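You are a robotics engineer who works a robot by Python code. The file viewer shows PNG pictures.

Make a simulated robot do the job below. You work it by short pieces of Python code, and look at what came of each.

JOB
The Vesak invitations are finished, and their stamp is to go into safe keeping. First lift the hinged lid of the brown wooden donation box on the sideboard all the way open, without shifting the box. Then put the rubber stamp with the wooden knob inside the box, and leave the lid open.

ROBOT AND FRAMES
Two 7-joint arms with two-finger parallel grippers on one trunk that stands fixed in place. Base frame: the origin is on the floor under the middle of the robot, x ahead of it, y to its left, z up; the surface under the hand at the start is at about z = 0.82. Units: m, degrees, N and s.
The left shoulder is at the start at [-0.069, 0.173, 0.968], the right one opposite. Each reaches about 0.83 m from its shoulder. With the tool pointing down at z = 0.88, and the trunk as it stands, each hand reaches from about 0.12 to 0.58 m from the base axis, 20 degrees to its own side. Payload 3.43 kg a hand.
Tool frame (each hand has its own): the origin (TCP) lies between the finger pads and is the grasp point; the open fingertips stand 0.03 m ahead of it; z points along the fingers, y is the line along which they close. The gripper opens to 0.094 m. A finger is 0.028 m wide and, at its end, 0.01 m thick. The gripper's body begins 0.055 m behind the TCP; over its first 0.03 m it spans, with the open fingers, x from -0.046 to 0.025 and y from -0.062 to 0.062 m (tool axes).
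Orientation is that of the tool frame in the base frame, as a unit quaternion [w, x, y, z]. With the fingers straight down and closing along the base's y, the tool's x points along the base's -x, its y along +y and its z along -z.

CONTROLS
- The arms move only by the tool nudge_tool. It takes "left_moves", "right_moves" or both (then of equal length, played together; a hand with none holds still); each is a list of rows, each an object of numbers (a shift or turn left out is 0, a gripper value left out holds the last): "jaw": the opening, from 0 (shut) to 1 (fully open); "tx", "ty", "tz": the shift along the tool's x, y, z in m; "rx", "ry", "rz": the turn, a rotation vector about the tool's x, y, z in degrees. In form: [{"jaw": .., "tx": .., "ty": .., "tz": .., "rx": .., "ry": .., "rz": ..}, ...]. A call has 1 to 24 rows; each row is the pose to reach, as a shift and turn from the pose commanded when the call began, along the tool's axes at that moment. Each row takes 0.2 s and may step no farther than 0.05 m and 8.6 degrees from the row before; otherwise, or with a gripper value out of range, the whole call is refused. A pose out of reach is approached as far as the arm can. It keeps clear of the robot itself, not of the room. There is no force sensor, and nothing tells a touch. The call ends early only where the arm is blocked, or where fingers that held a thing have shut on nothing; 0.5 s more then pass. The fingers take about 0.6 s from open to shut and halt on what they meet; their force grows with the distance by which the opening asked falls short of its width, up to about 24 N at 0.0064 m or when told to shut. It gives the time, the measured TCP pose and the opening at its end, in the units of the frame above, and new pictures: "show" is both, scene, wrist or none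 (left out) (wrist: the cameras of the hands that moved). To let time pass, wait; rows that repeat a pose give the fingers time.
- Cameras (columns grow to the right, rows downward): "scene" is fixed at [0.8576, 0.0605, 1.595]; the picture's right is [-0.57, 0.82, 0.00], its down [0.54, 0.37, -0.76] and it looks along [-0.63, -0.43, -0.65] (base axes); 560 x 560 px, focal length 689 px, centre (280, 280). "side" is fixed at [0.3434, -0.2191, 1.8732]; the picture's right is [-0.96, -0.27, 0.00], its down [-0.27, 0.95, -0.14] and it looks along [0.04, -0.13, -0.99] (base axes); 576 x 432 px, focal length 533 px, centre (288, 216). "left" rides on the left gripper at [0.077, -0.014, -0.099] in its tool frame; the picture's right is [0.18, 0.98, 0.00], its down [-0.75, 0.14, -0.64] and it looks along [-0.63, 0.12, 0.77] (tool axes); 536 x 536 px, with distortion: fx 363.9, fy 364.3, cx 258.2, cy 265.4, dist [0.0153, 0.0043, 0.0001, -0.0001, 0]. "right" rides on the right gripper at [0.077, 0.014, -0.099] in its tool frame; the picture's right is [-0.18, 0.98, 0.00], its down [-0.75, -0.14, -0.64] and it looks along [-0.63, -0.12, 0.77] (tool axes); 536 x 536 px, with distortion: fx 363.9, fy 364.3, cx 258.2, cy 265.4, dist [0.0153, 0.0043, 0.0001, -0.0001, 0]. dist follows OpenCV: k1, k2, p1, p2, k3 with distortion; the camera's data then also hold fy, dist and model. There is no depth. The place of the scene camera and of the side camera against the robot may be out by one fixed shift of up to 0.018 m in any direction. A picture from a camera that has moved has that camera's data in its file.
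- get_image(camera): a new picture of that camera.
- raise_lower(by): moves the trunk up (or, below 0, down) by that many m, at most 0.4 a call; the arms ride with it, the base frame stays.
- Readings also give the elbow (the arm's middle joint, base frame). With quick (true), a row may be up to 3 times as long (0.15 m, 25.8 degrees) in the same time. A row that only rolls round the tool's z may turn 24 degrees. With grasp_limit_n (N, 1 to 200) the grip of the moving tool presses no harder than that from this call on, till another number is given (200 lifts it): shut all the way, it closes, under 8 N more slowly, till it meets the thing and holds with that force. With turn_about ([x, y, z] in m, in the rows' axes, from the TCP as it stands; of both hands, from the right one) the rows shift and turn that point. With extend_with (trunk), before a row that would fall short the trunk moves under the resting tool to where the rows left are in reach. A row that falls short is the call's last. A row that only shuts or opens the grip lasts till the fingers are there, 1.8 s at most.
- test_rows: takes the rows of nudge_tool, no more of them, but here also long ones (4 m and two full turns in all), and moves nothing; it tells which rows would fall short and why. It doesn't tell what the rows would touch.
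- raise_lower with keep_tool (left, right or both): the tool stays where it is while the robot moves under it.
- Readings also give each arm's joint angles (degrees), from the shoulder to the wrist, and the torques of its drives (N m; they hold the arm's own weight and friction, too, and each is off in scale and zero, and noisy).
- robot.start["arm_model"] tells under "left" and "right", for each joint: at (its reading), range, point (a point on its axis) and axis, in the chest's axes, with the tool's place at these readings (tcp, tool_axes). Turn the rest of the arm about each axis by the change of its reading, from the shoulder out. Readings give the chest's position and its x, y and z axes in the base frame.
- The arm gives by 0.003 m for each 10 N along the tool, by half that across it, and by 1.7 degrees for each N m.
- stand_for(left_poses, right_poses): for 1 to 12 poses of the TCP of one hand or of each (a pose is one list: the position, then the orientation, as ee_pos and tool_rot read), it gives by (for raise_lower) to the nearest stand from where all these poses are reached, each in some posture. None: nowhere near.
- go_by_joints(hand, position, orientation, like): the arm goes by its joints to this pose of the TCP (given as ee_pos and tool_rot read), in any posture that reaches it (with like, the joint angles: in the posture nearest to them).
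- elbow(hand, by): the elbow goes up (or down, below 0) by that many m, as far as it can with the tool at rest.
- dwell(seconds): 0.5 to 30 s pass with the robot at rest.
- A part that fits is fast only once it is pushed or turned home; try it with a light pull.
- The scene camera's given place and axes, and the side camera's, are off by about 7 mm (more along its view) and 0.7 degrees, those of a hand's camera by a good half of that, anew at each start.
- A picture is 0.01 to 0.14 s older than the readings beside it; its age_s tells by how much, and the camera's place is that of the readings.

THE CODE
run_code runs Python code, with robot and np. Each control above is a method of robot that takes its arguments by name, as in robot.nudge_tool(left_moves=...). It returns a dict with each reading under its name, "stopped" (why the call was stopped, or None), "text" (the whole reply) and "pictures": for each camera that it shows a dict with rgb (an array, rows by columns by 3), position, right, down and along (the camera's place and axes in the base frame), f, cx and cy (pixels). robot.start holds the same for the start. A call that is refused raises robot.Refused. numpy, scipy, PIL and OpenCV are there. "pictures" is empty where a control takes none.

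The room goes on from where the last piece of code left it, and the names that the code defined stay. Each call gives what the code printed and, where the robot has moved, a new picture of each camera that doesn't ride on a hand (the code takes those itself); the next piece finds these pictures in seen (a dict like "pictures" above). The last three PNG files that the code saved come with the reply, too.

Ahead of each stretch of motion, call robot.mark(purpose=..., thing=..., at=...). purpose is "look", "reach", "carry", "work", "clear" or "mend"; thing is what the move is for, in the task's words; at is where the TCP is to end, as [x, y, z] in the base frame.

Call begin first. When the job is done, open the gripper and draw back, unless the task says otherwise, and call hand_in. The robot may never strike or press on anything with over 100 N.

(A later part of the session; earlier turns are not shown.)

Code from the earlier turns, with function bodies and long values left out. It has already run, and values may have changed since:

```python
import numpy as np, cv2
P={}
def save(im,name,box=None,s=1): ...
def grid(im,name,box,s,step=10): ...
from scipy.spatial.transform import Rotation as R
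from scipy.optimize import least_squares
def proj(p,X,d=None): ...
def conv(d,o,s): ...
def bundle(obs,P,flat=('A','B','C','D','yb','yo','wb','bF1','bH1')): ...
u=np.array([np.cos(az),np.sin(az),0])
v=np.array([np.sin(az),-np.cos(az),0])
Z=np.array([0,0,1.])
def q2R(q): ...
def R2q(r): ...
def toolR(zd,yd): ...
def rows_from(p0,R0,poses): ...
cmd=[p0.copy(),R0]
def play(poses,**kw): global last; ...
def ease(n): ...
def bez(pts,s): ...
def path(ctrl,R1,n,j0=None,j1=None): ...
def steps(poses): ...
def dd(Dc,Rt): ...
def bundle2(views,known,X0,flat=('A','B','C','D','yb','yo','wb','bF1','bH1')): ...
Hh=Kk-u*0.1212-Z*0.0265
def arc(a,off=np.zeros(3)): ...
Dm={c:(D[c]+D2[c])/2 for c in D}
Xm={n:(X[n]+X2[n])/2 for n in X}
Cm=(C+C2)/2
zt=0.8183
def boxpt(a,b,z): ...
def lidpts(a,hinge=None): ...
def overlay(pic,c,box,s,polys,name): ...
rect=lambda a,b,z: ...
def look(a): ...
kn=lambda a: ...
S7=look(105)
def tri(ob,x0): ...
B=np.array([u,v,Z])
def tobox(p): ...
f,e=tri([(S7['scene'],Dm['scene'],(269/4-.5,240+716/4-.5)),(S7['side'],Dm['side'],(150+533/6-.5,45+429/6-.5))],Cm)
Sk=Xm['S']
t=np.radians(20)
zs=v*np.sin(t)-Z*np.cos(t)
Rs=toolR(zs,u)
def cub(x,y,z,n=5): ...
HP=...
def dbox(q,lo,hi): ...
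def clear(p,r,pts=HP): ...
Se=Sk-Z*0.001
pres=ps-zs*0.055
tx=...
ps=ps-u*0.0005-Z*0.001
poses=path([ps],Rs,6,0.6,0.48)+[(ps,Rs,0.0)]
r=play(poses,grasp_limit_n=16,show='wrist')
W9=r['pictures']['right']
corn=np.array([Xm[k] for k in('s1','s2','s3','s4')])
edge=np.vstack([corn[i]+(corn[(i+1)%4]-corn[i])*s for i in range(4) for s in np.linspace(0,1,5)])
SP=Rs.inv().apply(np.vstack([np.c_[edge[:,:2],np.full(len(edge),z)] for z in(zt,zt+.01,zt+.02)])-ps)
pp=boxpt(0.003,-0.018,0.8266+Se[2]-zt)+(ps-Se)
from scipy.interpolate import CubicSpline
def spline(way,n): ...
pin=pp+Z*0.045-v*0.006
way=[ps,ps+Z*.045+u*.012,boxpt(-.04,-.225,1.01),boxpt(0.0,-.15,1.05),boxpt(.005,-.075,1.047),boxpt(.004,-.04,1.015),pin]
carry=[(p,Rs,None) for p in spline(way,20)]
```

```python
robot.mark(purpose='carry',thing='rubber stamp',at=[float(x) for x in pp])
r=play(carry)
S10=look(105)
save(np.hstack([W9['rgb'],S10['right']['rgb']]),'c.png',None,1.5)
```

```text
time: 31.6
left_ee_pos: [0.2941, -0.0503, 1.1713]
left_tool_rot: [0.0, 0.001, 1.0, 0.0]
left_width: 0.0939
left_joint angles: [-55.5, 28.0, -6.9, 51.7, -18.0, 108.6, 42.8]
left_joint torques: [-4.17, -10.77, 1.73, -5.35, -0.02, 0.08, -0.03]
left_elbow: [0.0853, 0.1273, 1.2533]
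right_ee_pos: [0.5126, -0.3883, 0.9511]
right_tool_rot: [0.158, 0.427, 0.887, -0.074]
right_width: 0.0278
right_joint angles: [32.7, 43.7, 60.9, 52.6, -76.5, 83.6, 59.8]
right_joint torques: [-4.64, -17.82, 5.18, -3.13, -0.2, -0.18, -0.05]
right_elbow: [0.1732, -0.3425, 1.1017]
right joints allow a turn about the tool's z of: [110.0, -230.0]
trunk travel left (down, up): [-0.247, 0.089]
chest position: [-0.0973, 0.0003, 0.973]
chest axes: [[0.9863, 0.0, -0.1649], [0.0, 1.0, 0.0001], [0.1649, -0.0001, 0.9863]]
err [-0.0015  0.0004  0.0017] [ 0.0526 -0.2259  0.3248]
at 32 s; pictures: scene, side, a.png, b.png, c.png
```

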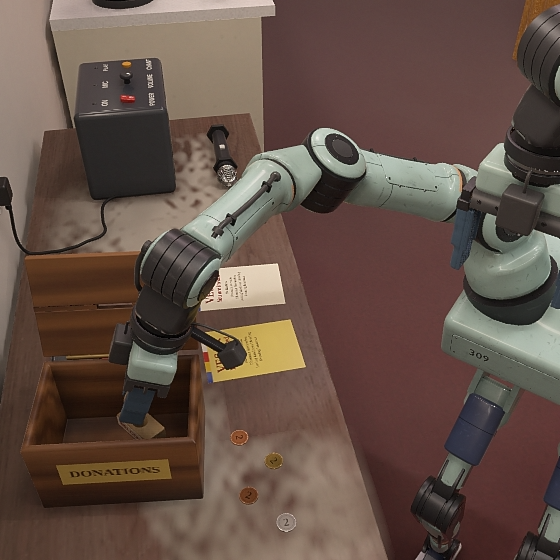

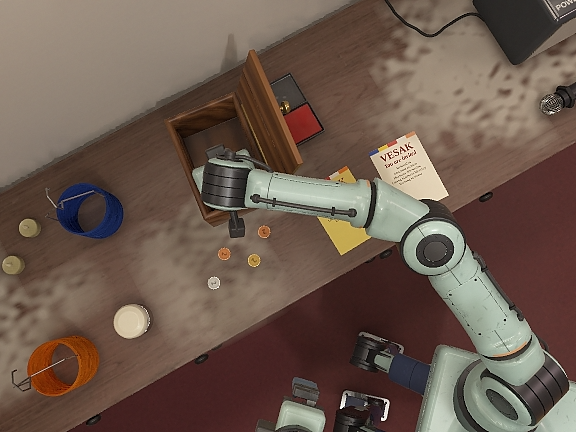

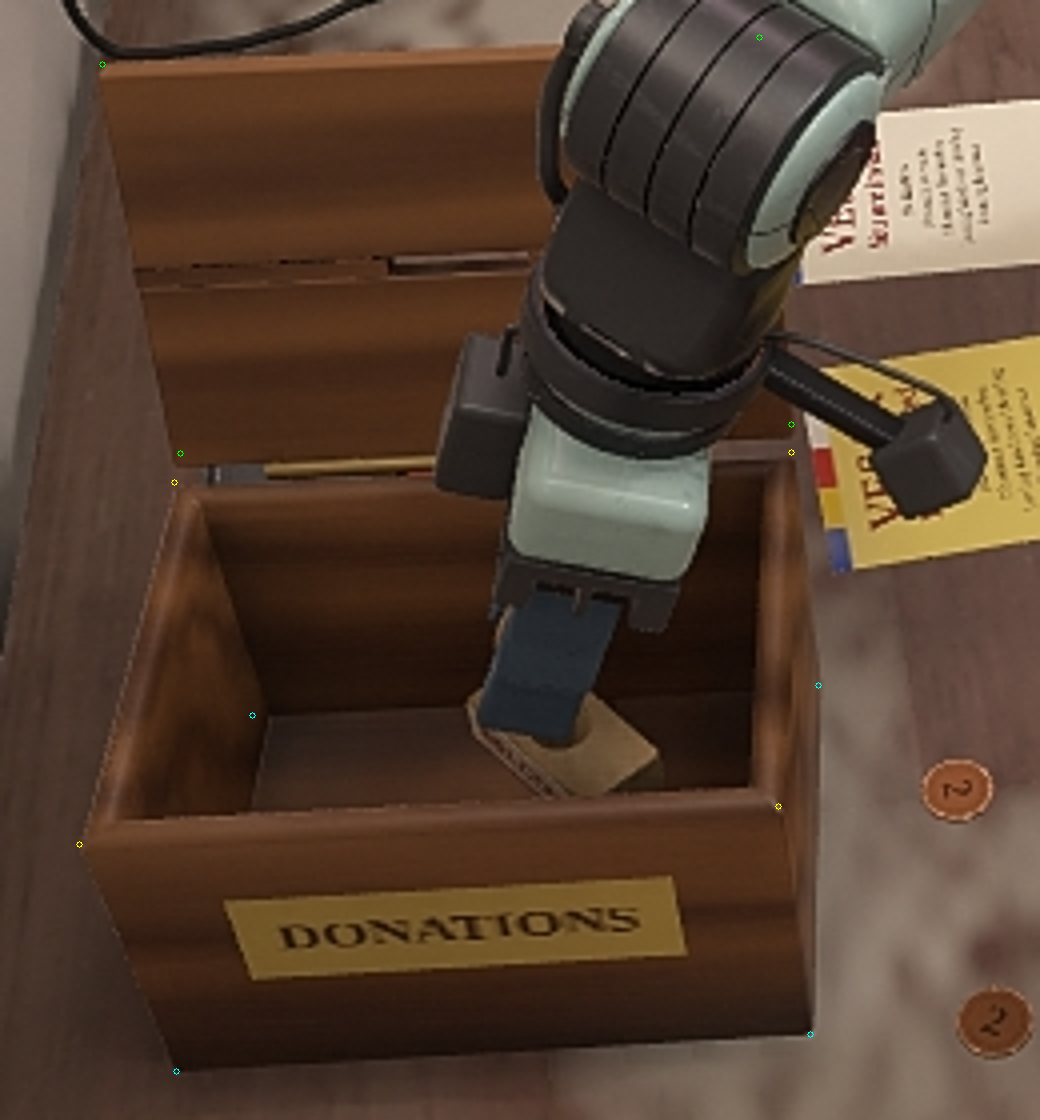

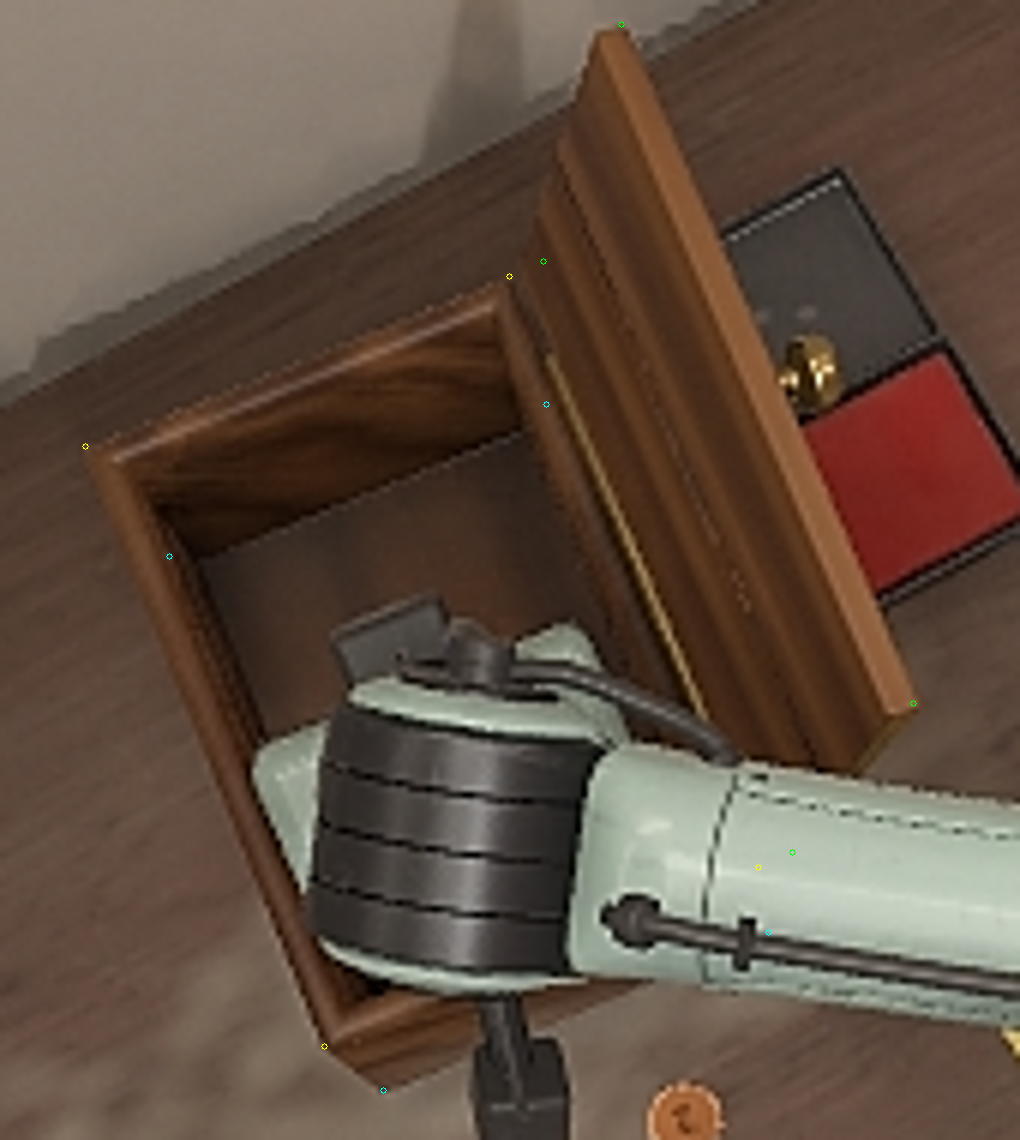

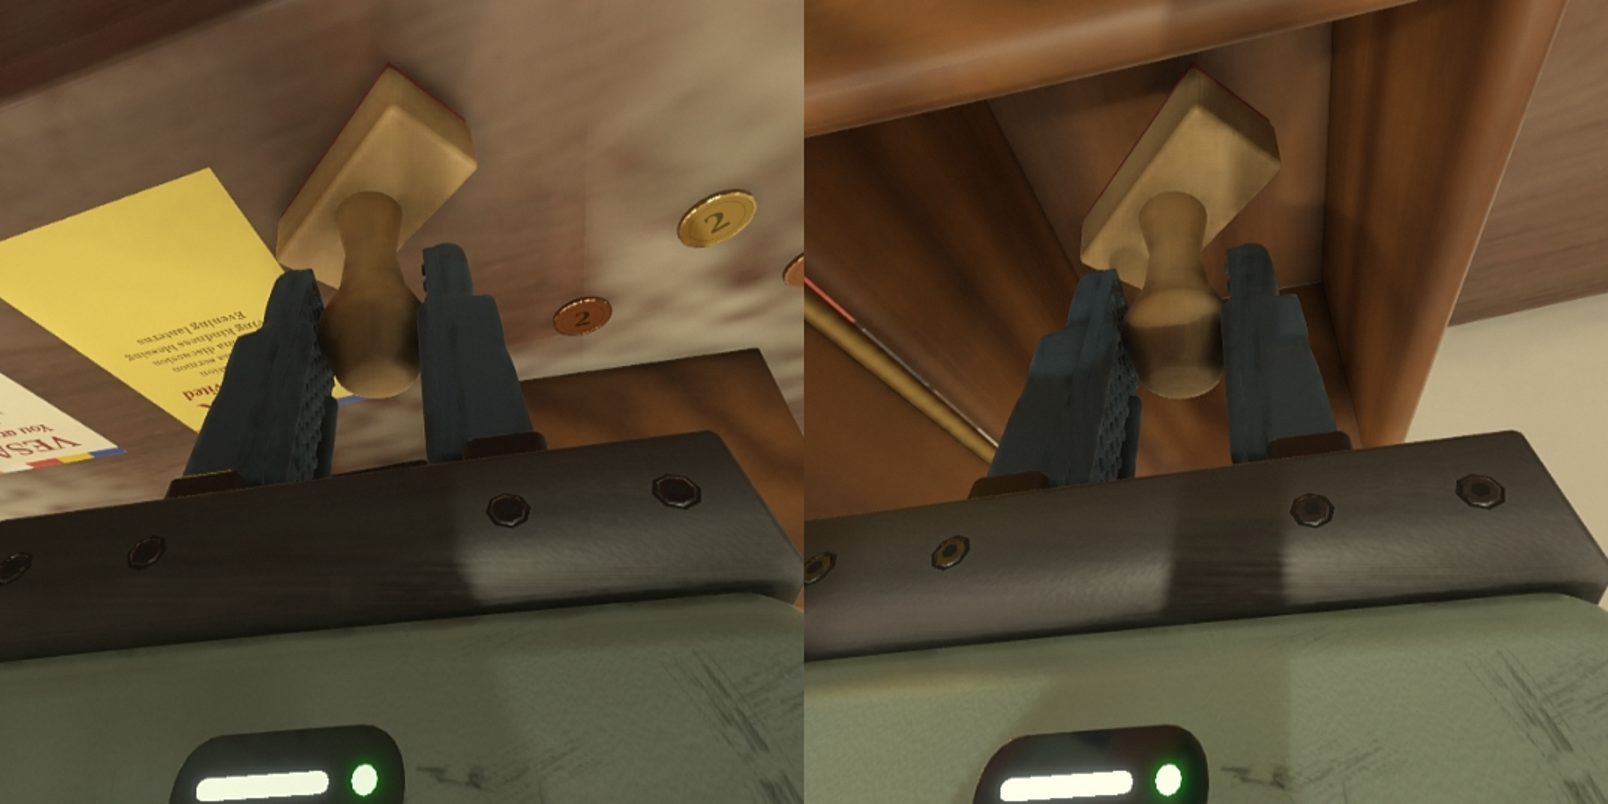

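```python
pf=pp+v*0.005-Z*0.0012
poses=path([pf],Rs,7)
print(robot.test_rows(right_moves=rows_from(*cmd,poses))['text'],clear(pf,Rs))
robot.mark(purpose='carry',thing='rubber stamp',at=[float(x) for x in pf])
r=play(poses)
S11=look(105)
save(np.hstack([S10['right']['rgb'],S11['right']['rgb']]),'c.png',None,1.5)
```

```text
every row is in reach [0.0124 0.0509 0.0056]
time: 33.5
left_ee_pos: [0.2939, -0.0501, 1.1713]
left_tool_rot: [0.0, 0.001, 1.0, 0.0]
left_width: 0.0939
left_joint angles: [-55.5, 28.0, -6.9, 51.5, -18.0, 108.7, 42.8]
left_joint torques: [-4.41, -10.45, 2.0, -5.41, -0.04, 0.18, -0.07]
left_elbow: [0.0833, 0.1276, 1.2455]
right_ee_pos: [0.521, -0.3957, 0.9061]
right_tool_rot: [0.158, 0.427, 0.887, -0.077]
right_width: 0.0278
right_joint angles: [33.9, 47.8, 60.4, 53.2, -79.2, 79.9, 60.8]
right_joint torques: [-3.49, -15.87, 4.5, -3.11, -0.18, 0.01, 0.01]
right_elbow: [0.1772, -0.3456, 1.0842]
right joints allow a turn about the tool's z of: [110.0, -230.0]
trunk travel left (down, up): [-0.247, 0.089]
chest position: [-0.0972, -0.0004, 0.9731]
chest axes: [[0.9863, 0.0, -0.165], [0.0, 1.0, -0.0001], [0.165, 0.0001, 0.9863]]
err [0.0001 0.0017 0.0029] [-0.2521 -0.0782  0.271 ]
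at 33 s; pictures: scene, side, a.png, b.png, c.png
```

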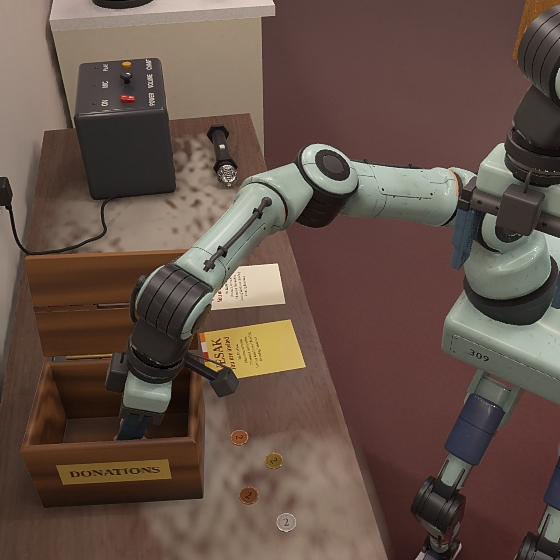

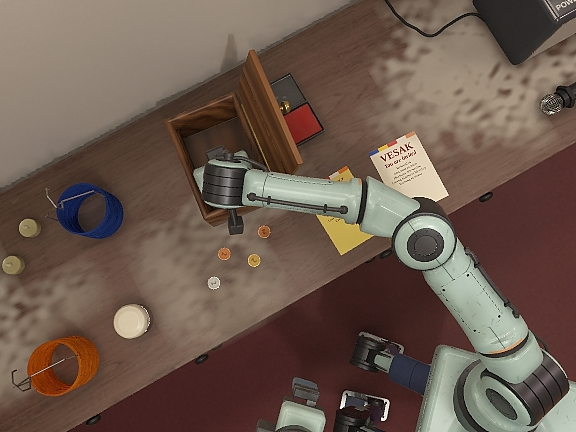

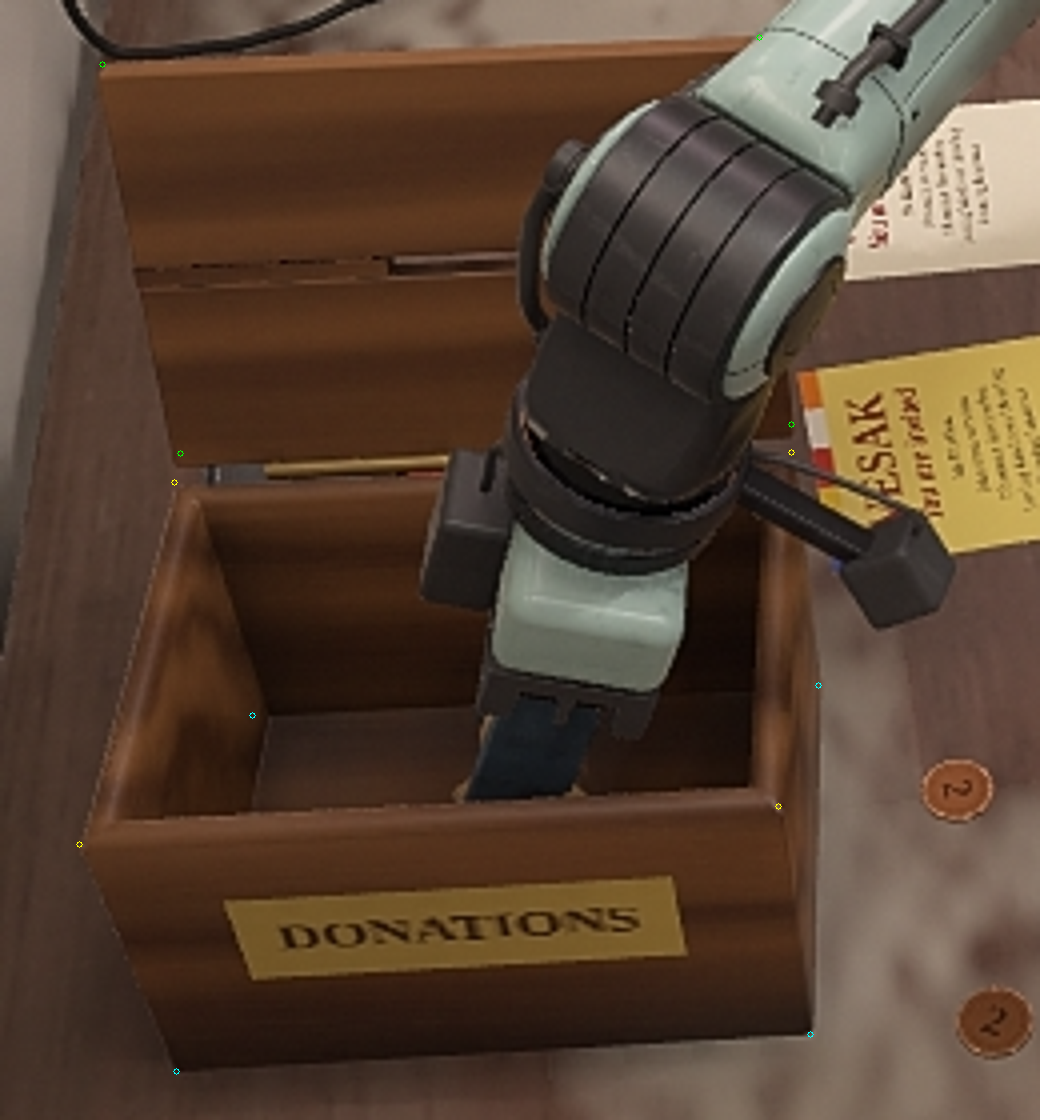

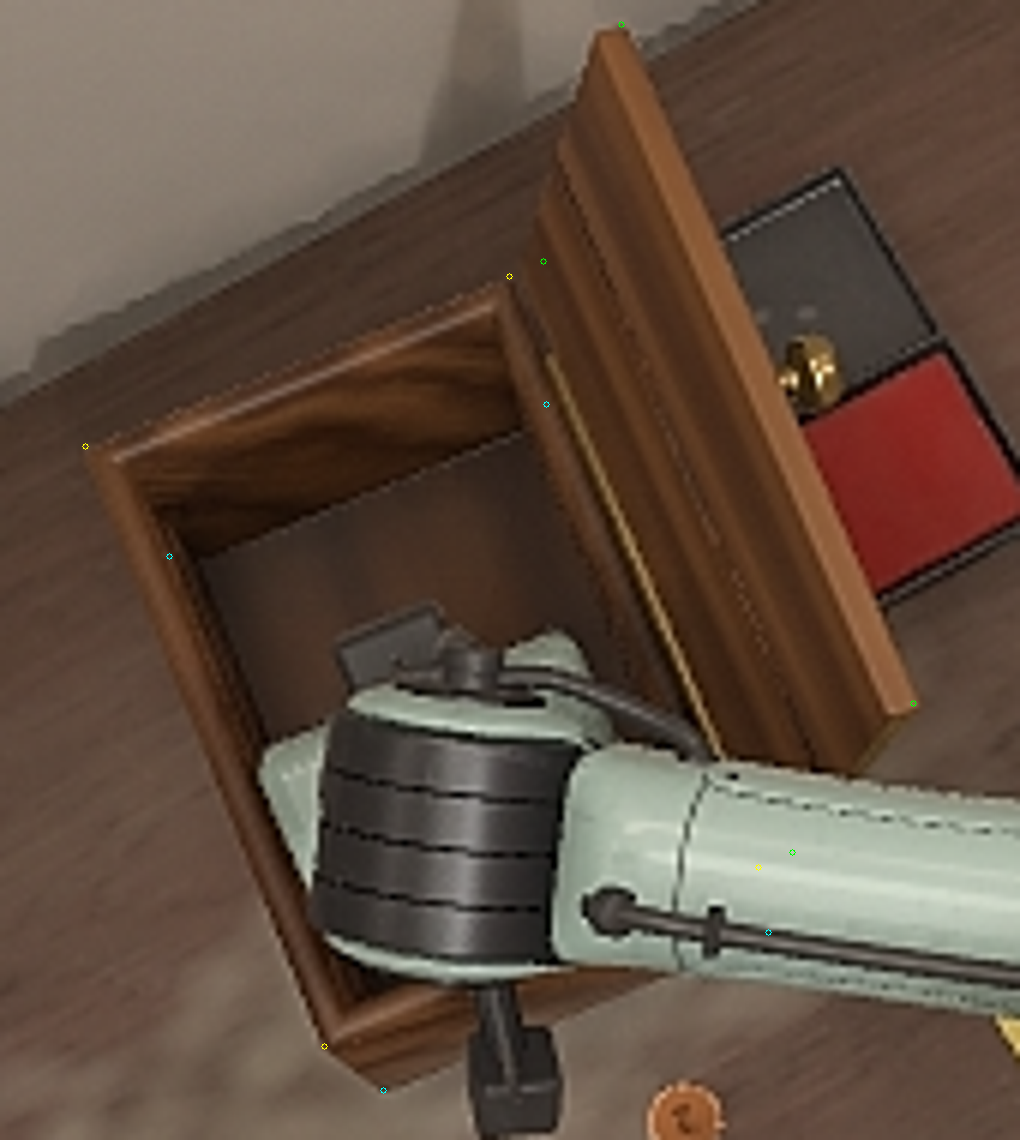

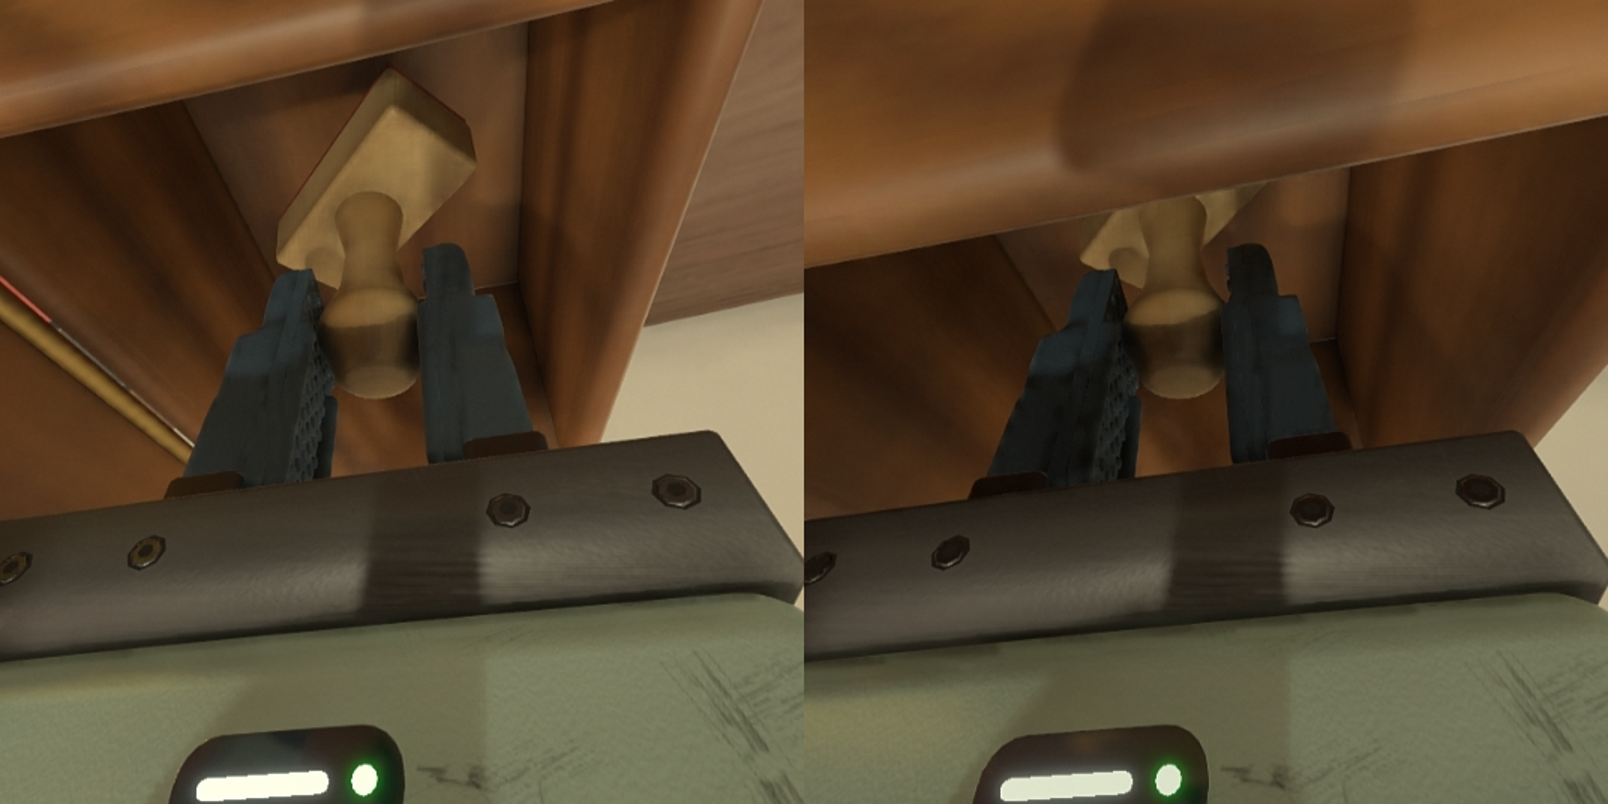

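```python
way=[pf,pf+Z*.05-v*.008,pf+Z*.10-v*.03,boxpt(0.0,-.11,1.055),boxpt(-.03,-.22,1.085)]
ps_=spline(way,14)
poses=[(pf,Rs,0.48)]+[(p,Rs,float(np.interp(p[2],[1.0,1.07],[.48,1.0]))) for p in ps_]
tx=robot.test_rows(right_moves=rows_from(*cmd,poses))['text']
print(tx,steps(poses)); print(np.array([clear(p,r_) for p,r_,j in poses]).T)
if 'every row' in tx:
    robot.mark(purpose='clear',thing='rubber stamp',at=[float(x) for x in poses[-1][0]])
    r=play(poses)
    S12=look(105)
    save(np.vstack([np.hstack([P['side']['rgb'][:,:560],S12['side']['rgb'][:,:560]]),np.hstack([P['scene']['rgb'],S12['scene']['rgb']])]),'c.png',None,1.3)
```

```text
every row is in reach (np.float64(0.03267414646793042), np.float64(0.0))
[[0.0124 0.0136 0.0168 0.0216 0.0264 0.0288 0.0356 0.0411 0.0446 0.0464 0.0566 0.072  0.0866 0.0969 0.1007]
 [0.0509 0.05   0.0498 0.0495 0.0489 0.0505 0.0615 0.0818 0.0975 0.1171 0.1384 0.1584 0.1748 0.1857 0.1896]
 [0.0056 0.01   0.0105 0.0105 0.0105 0.0198 0.0438 0.0653 0.0832 0.1024 0.1187 0.1328 0.145  0.1535 0.1567]]
time: 37.2
left_ee_pos: [0.2941, -0.0503, 1.1712]
left_tool_rot: [0.0, 0.001, 1.0, 0.0]
left_width: 0.0939
left_joint angles: [-55.5, 28.1, -6.9, 51.4, -18.0, 108.8, 42.8]
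left_joint torques: [-4.37, -11.06, 1.81, -5.1, -0.02, 0.07, 0.0]
left_elbow: [0.0833, 0.1276, 1.2455]
right_ee_pos: [0.3705, -0.2589, 1.0852]
right_tool_rot: [0.159, 0.431, 0.885, -0.075]
right_width: 0.0917
right_joint angles: [50.3, 11.2, 78.3, 86.0, -52.8, 87.3, 77.1]
right_joint torques: [-3.04, -10.25, 4.63, -5.19, -0.21, -0.07, -0.08]
right_elbow: [0.0495, -0.3114, 1.2362]
right joints allow a turn about the tool's z of: [100.0, -260.0]
trunk travel left (down, up): [-0.247, 0.089]
chest position: [-0.0971, -0.0005, 0.973]
chest axes: [[0.9863, 0.0, -0.1652], [0.0, 1.0, 0.0], [0.1652, 0.0, 0.9863]]
err [-0.      0.0005  0.0002] [-0.0439 -0.3487 -0.1891]
at 37 s; pictures: scene, side, a.png, b.png, c.png
```

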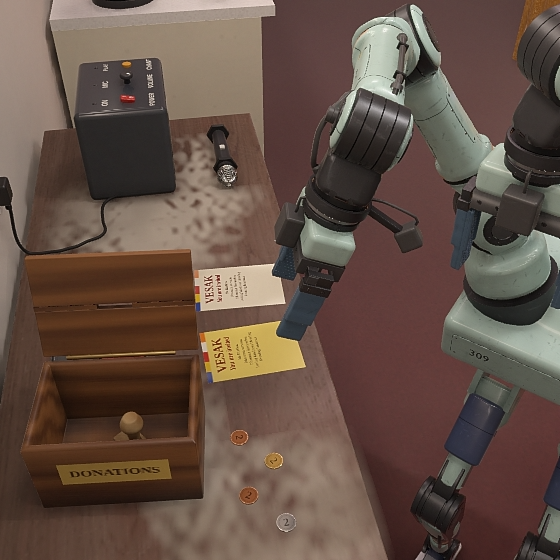

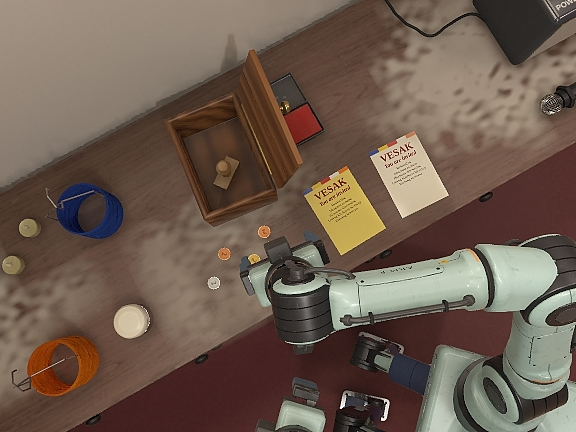

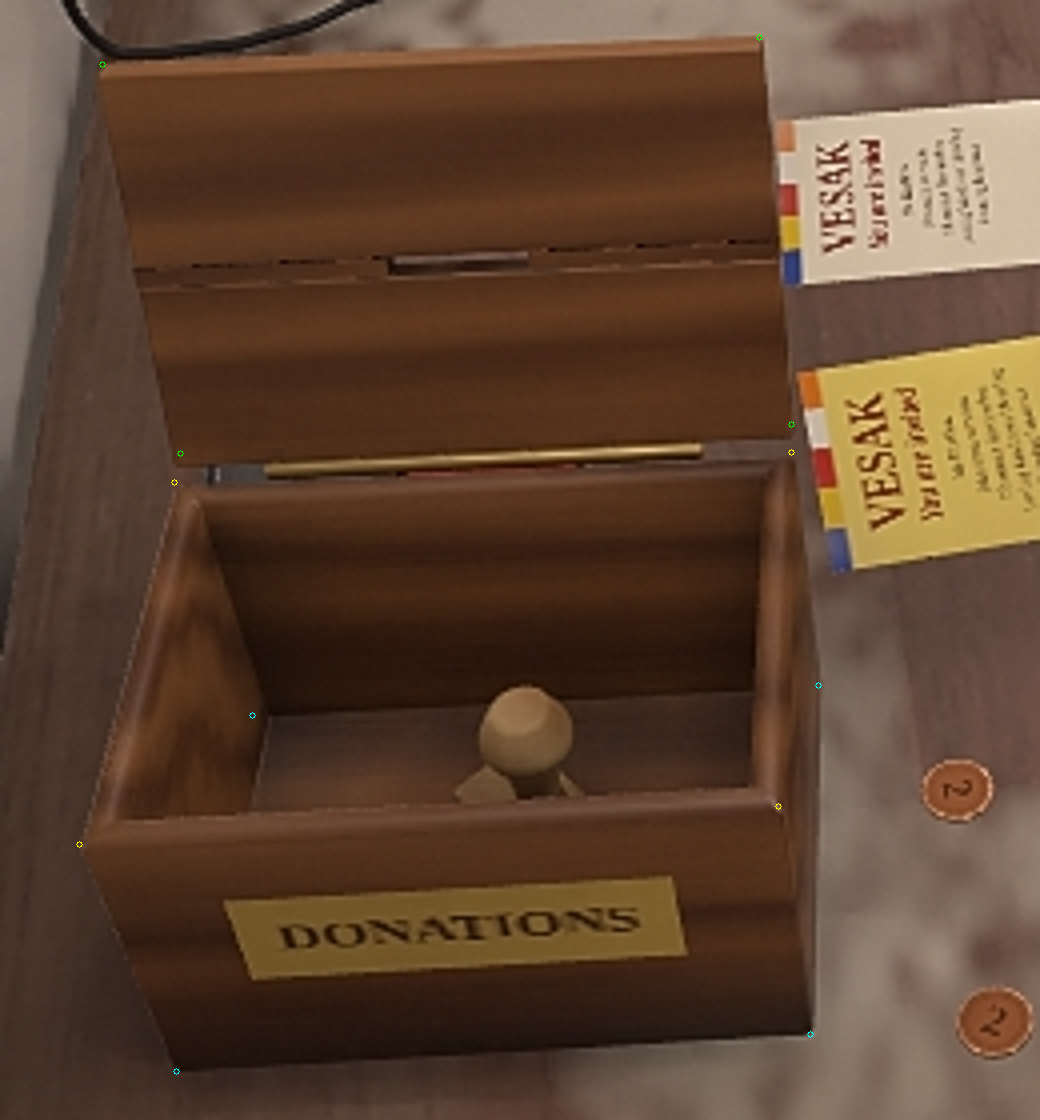

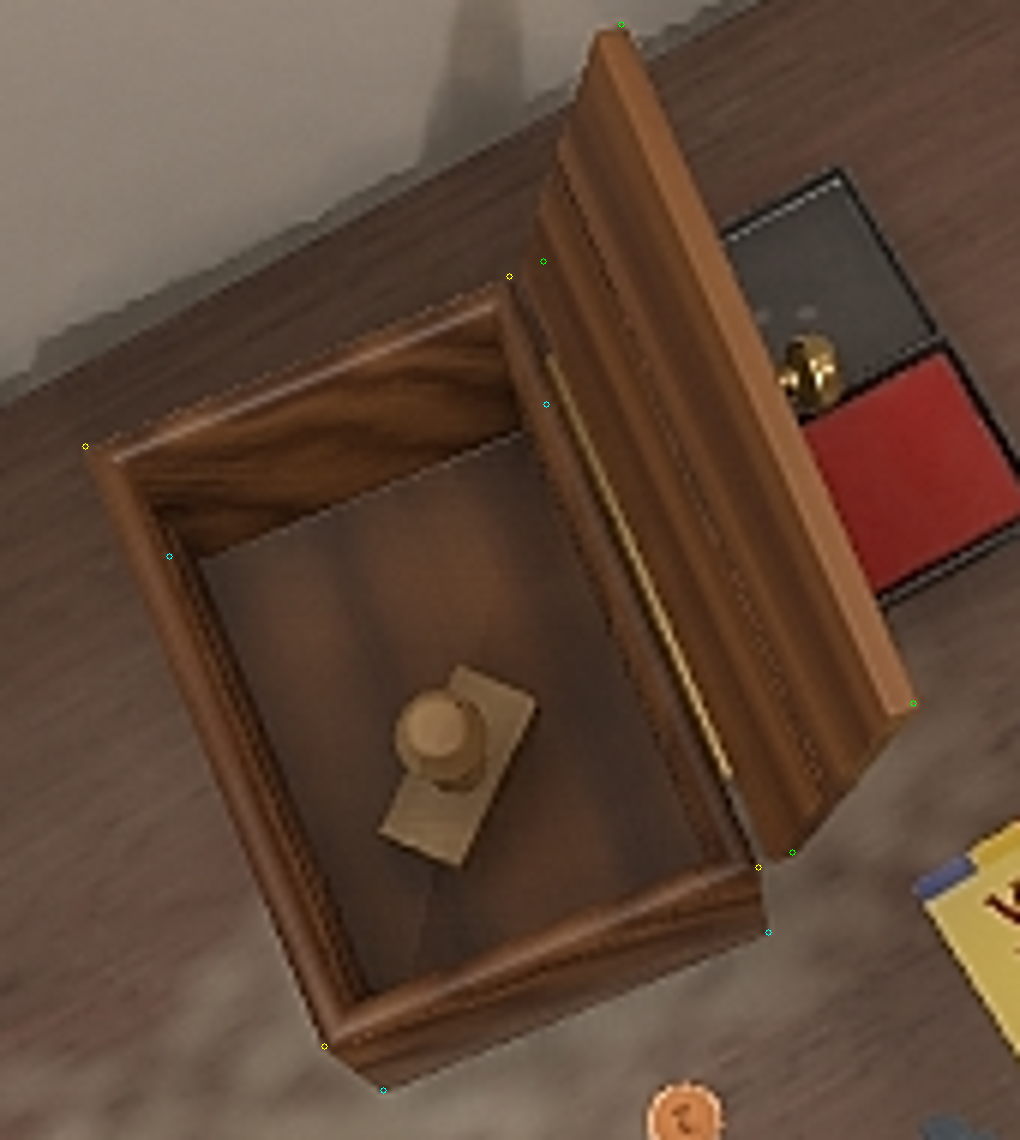

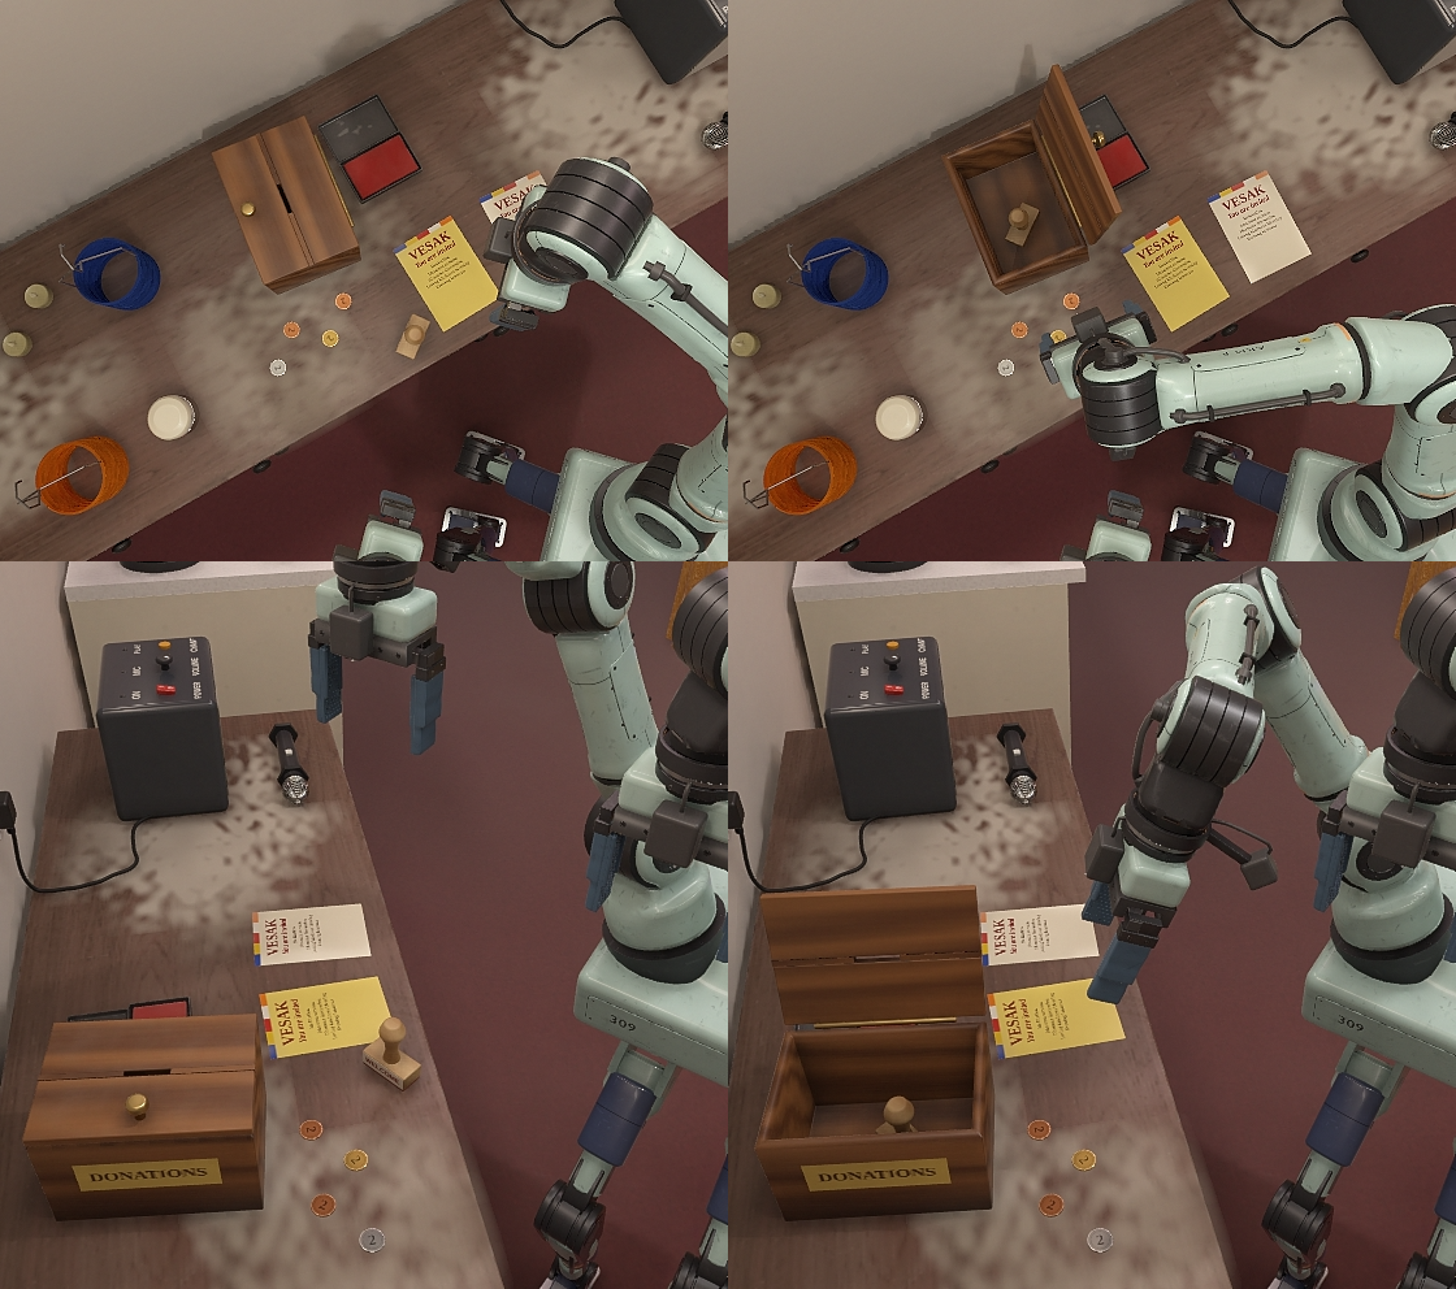

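Request:
hand_in()

```text
Handed in.
```

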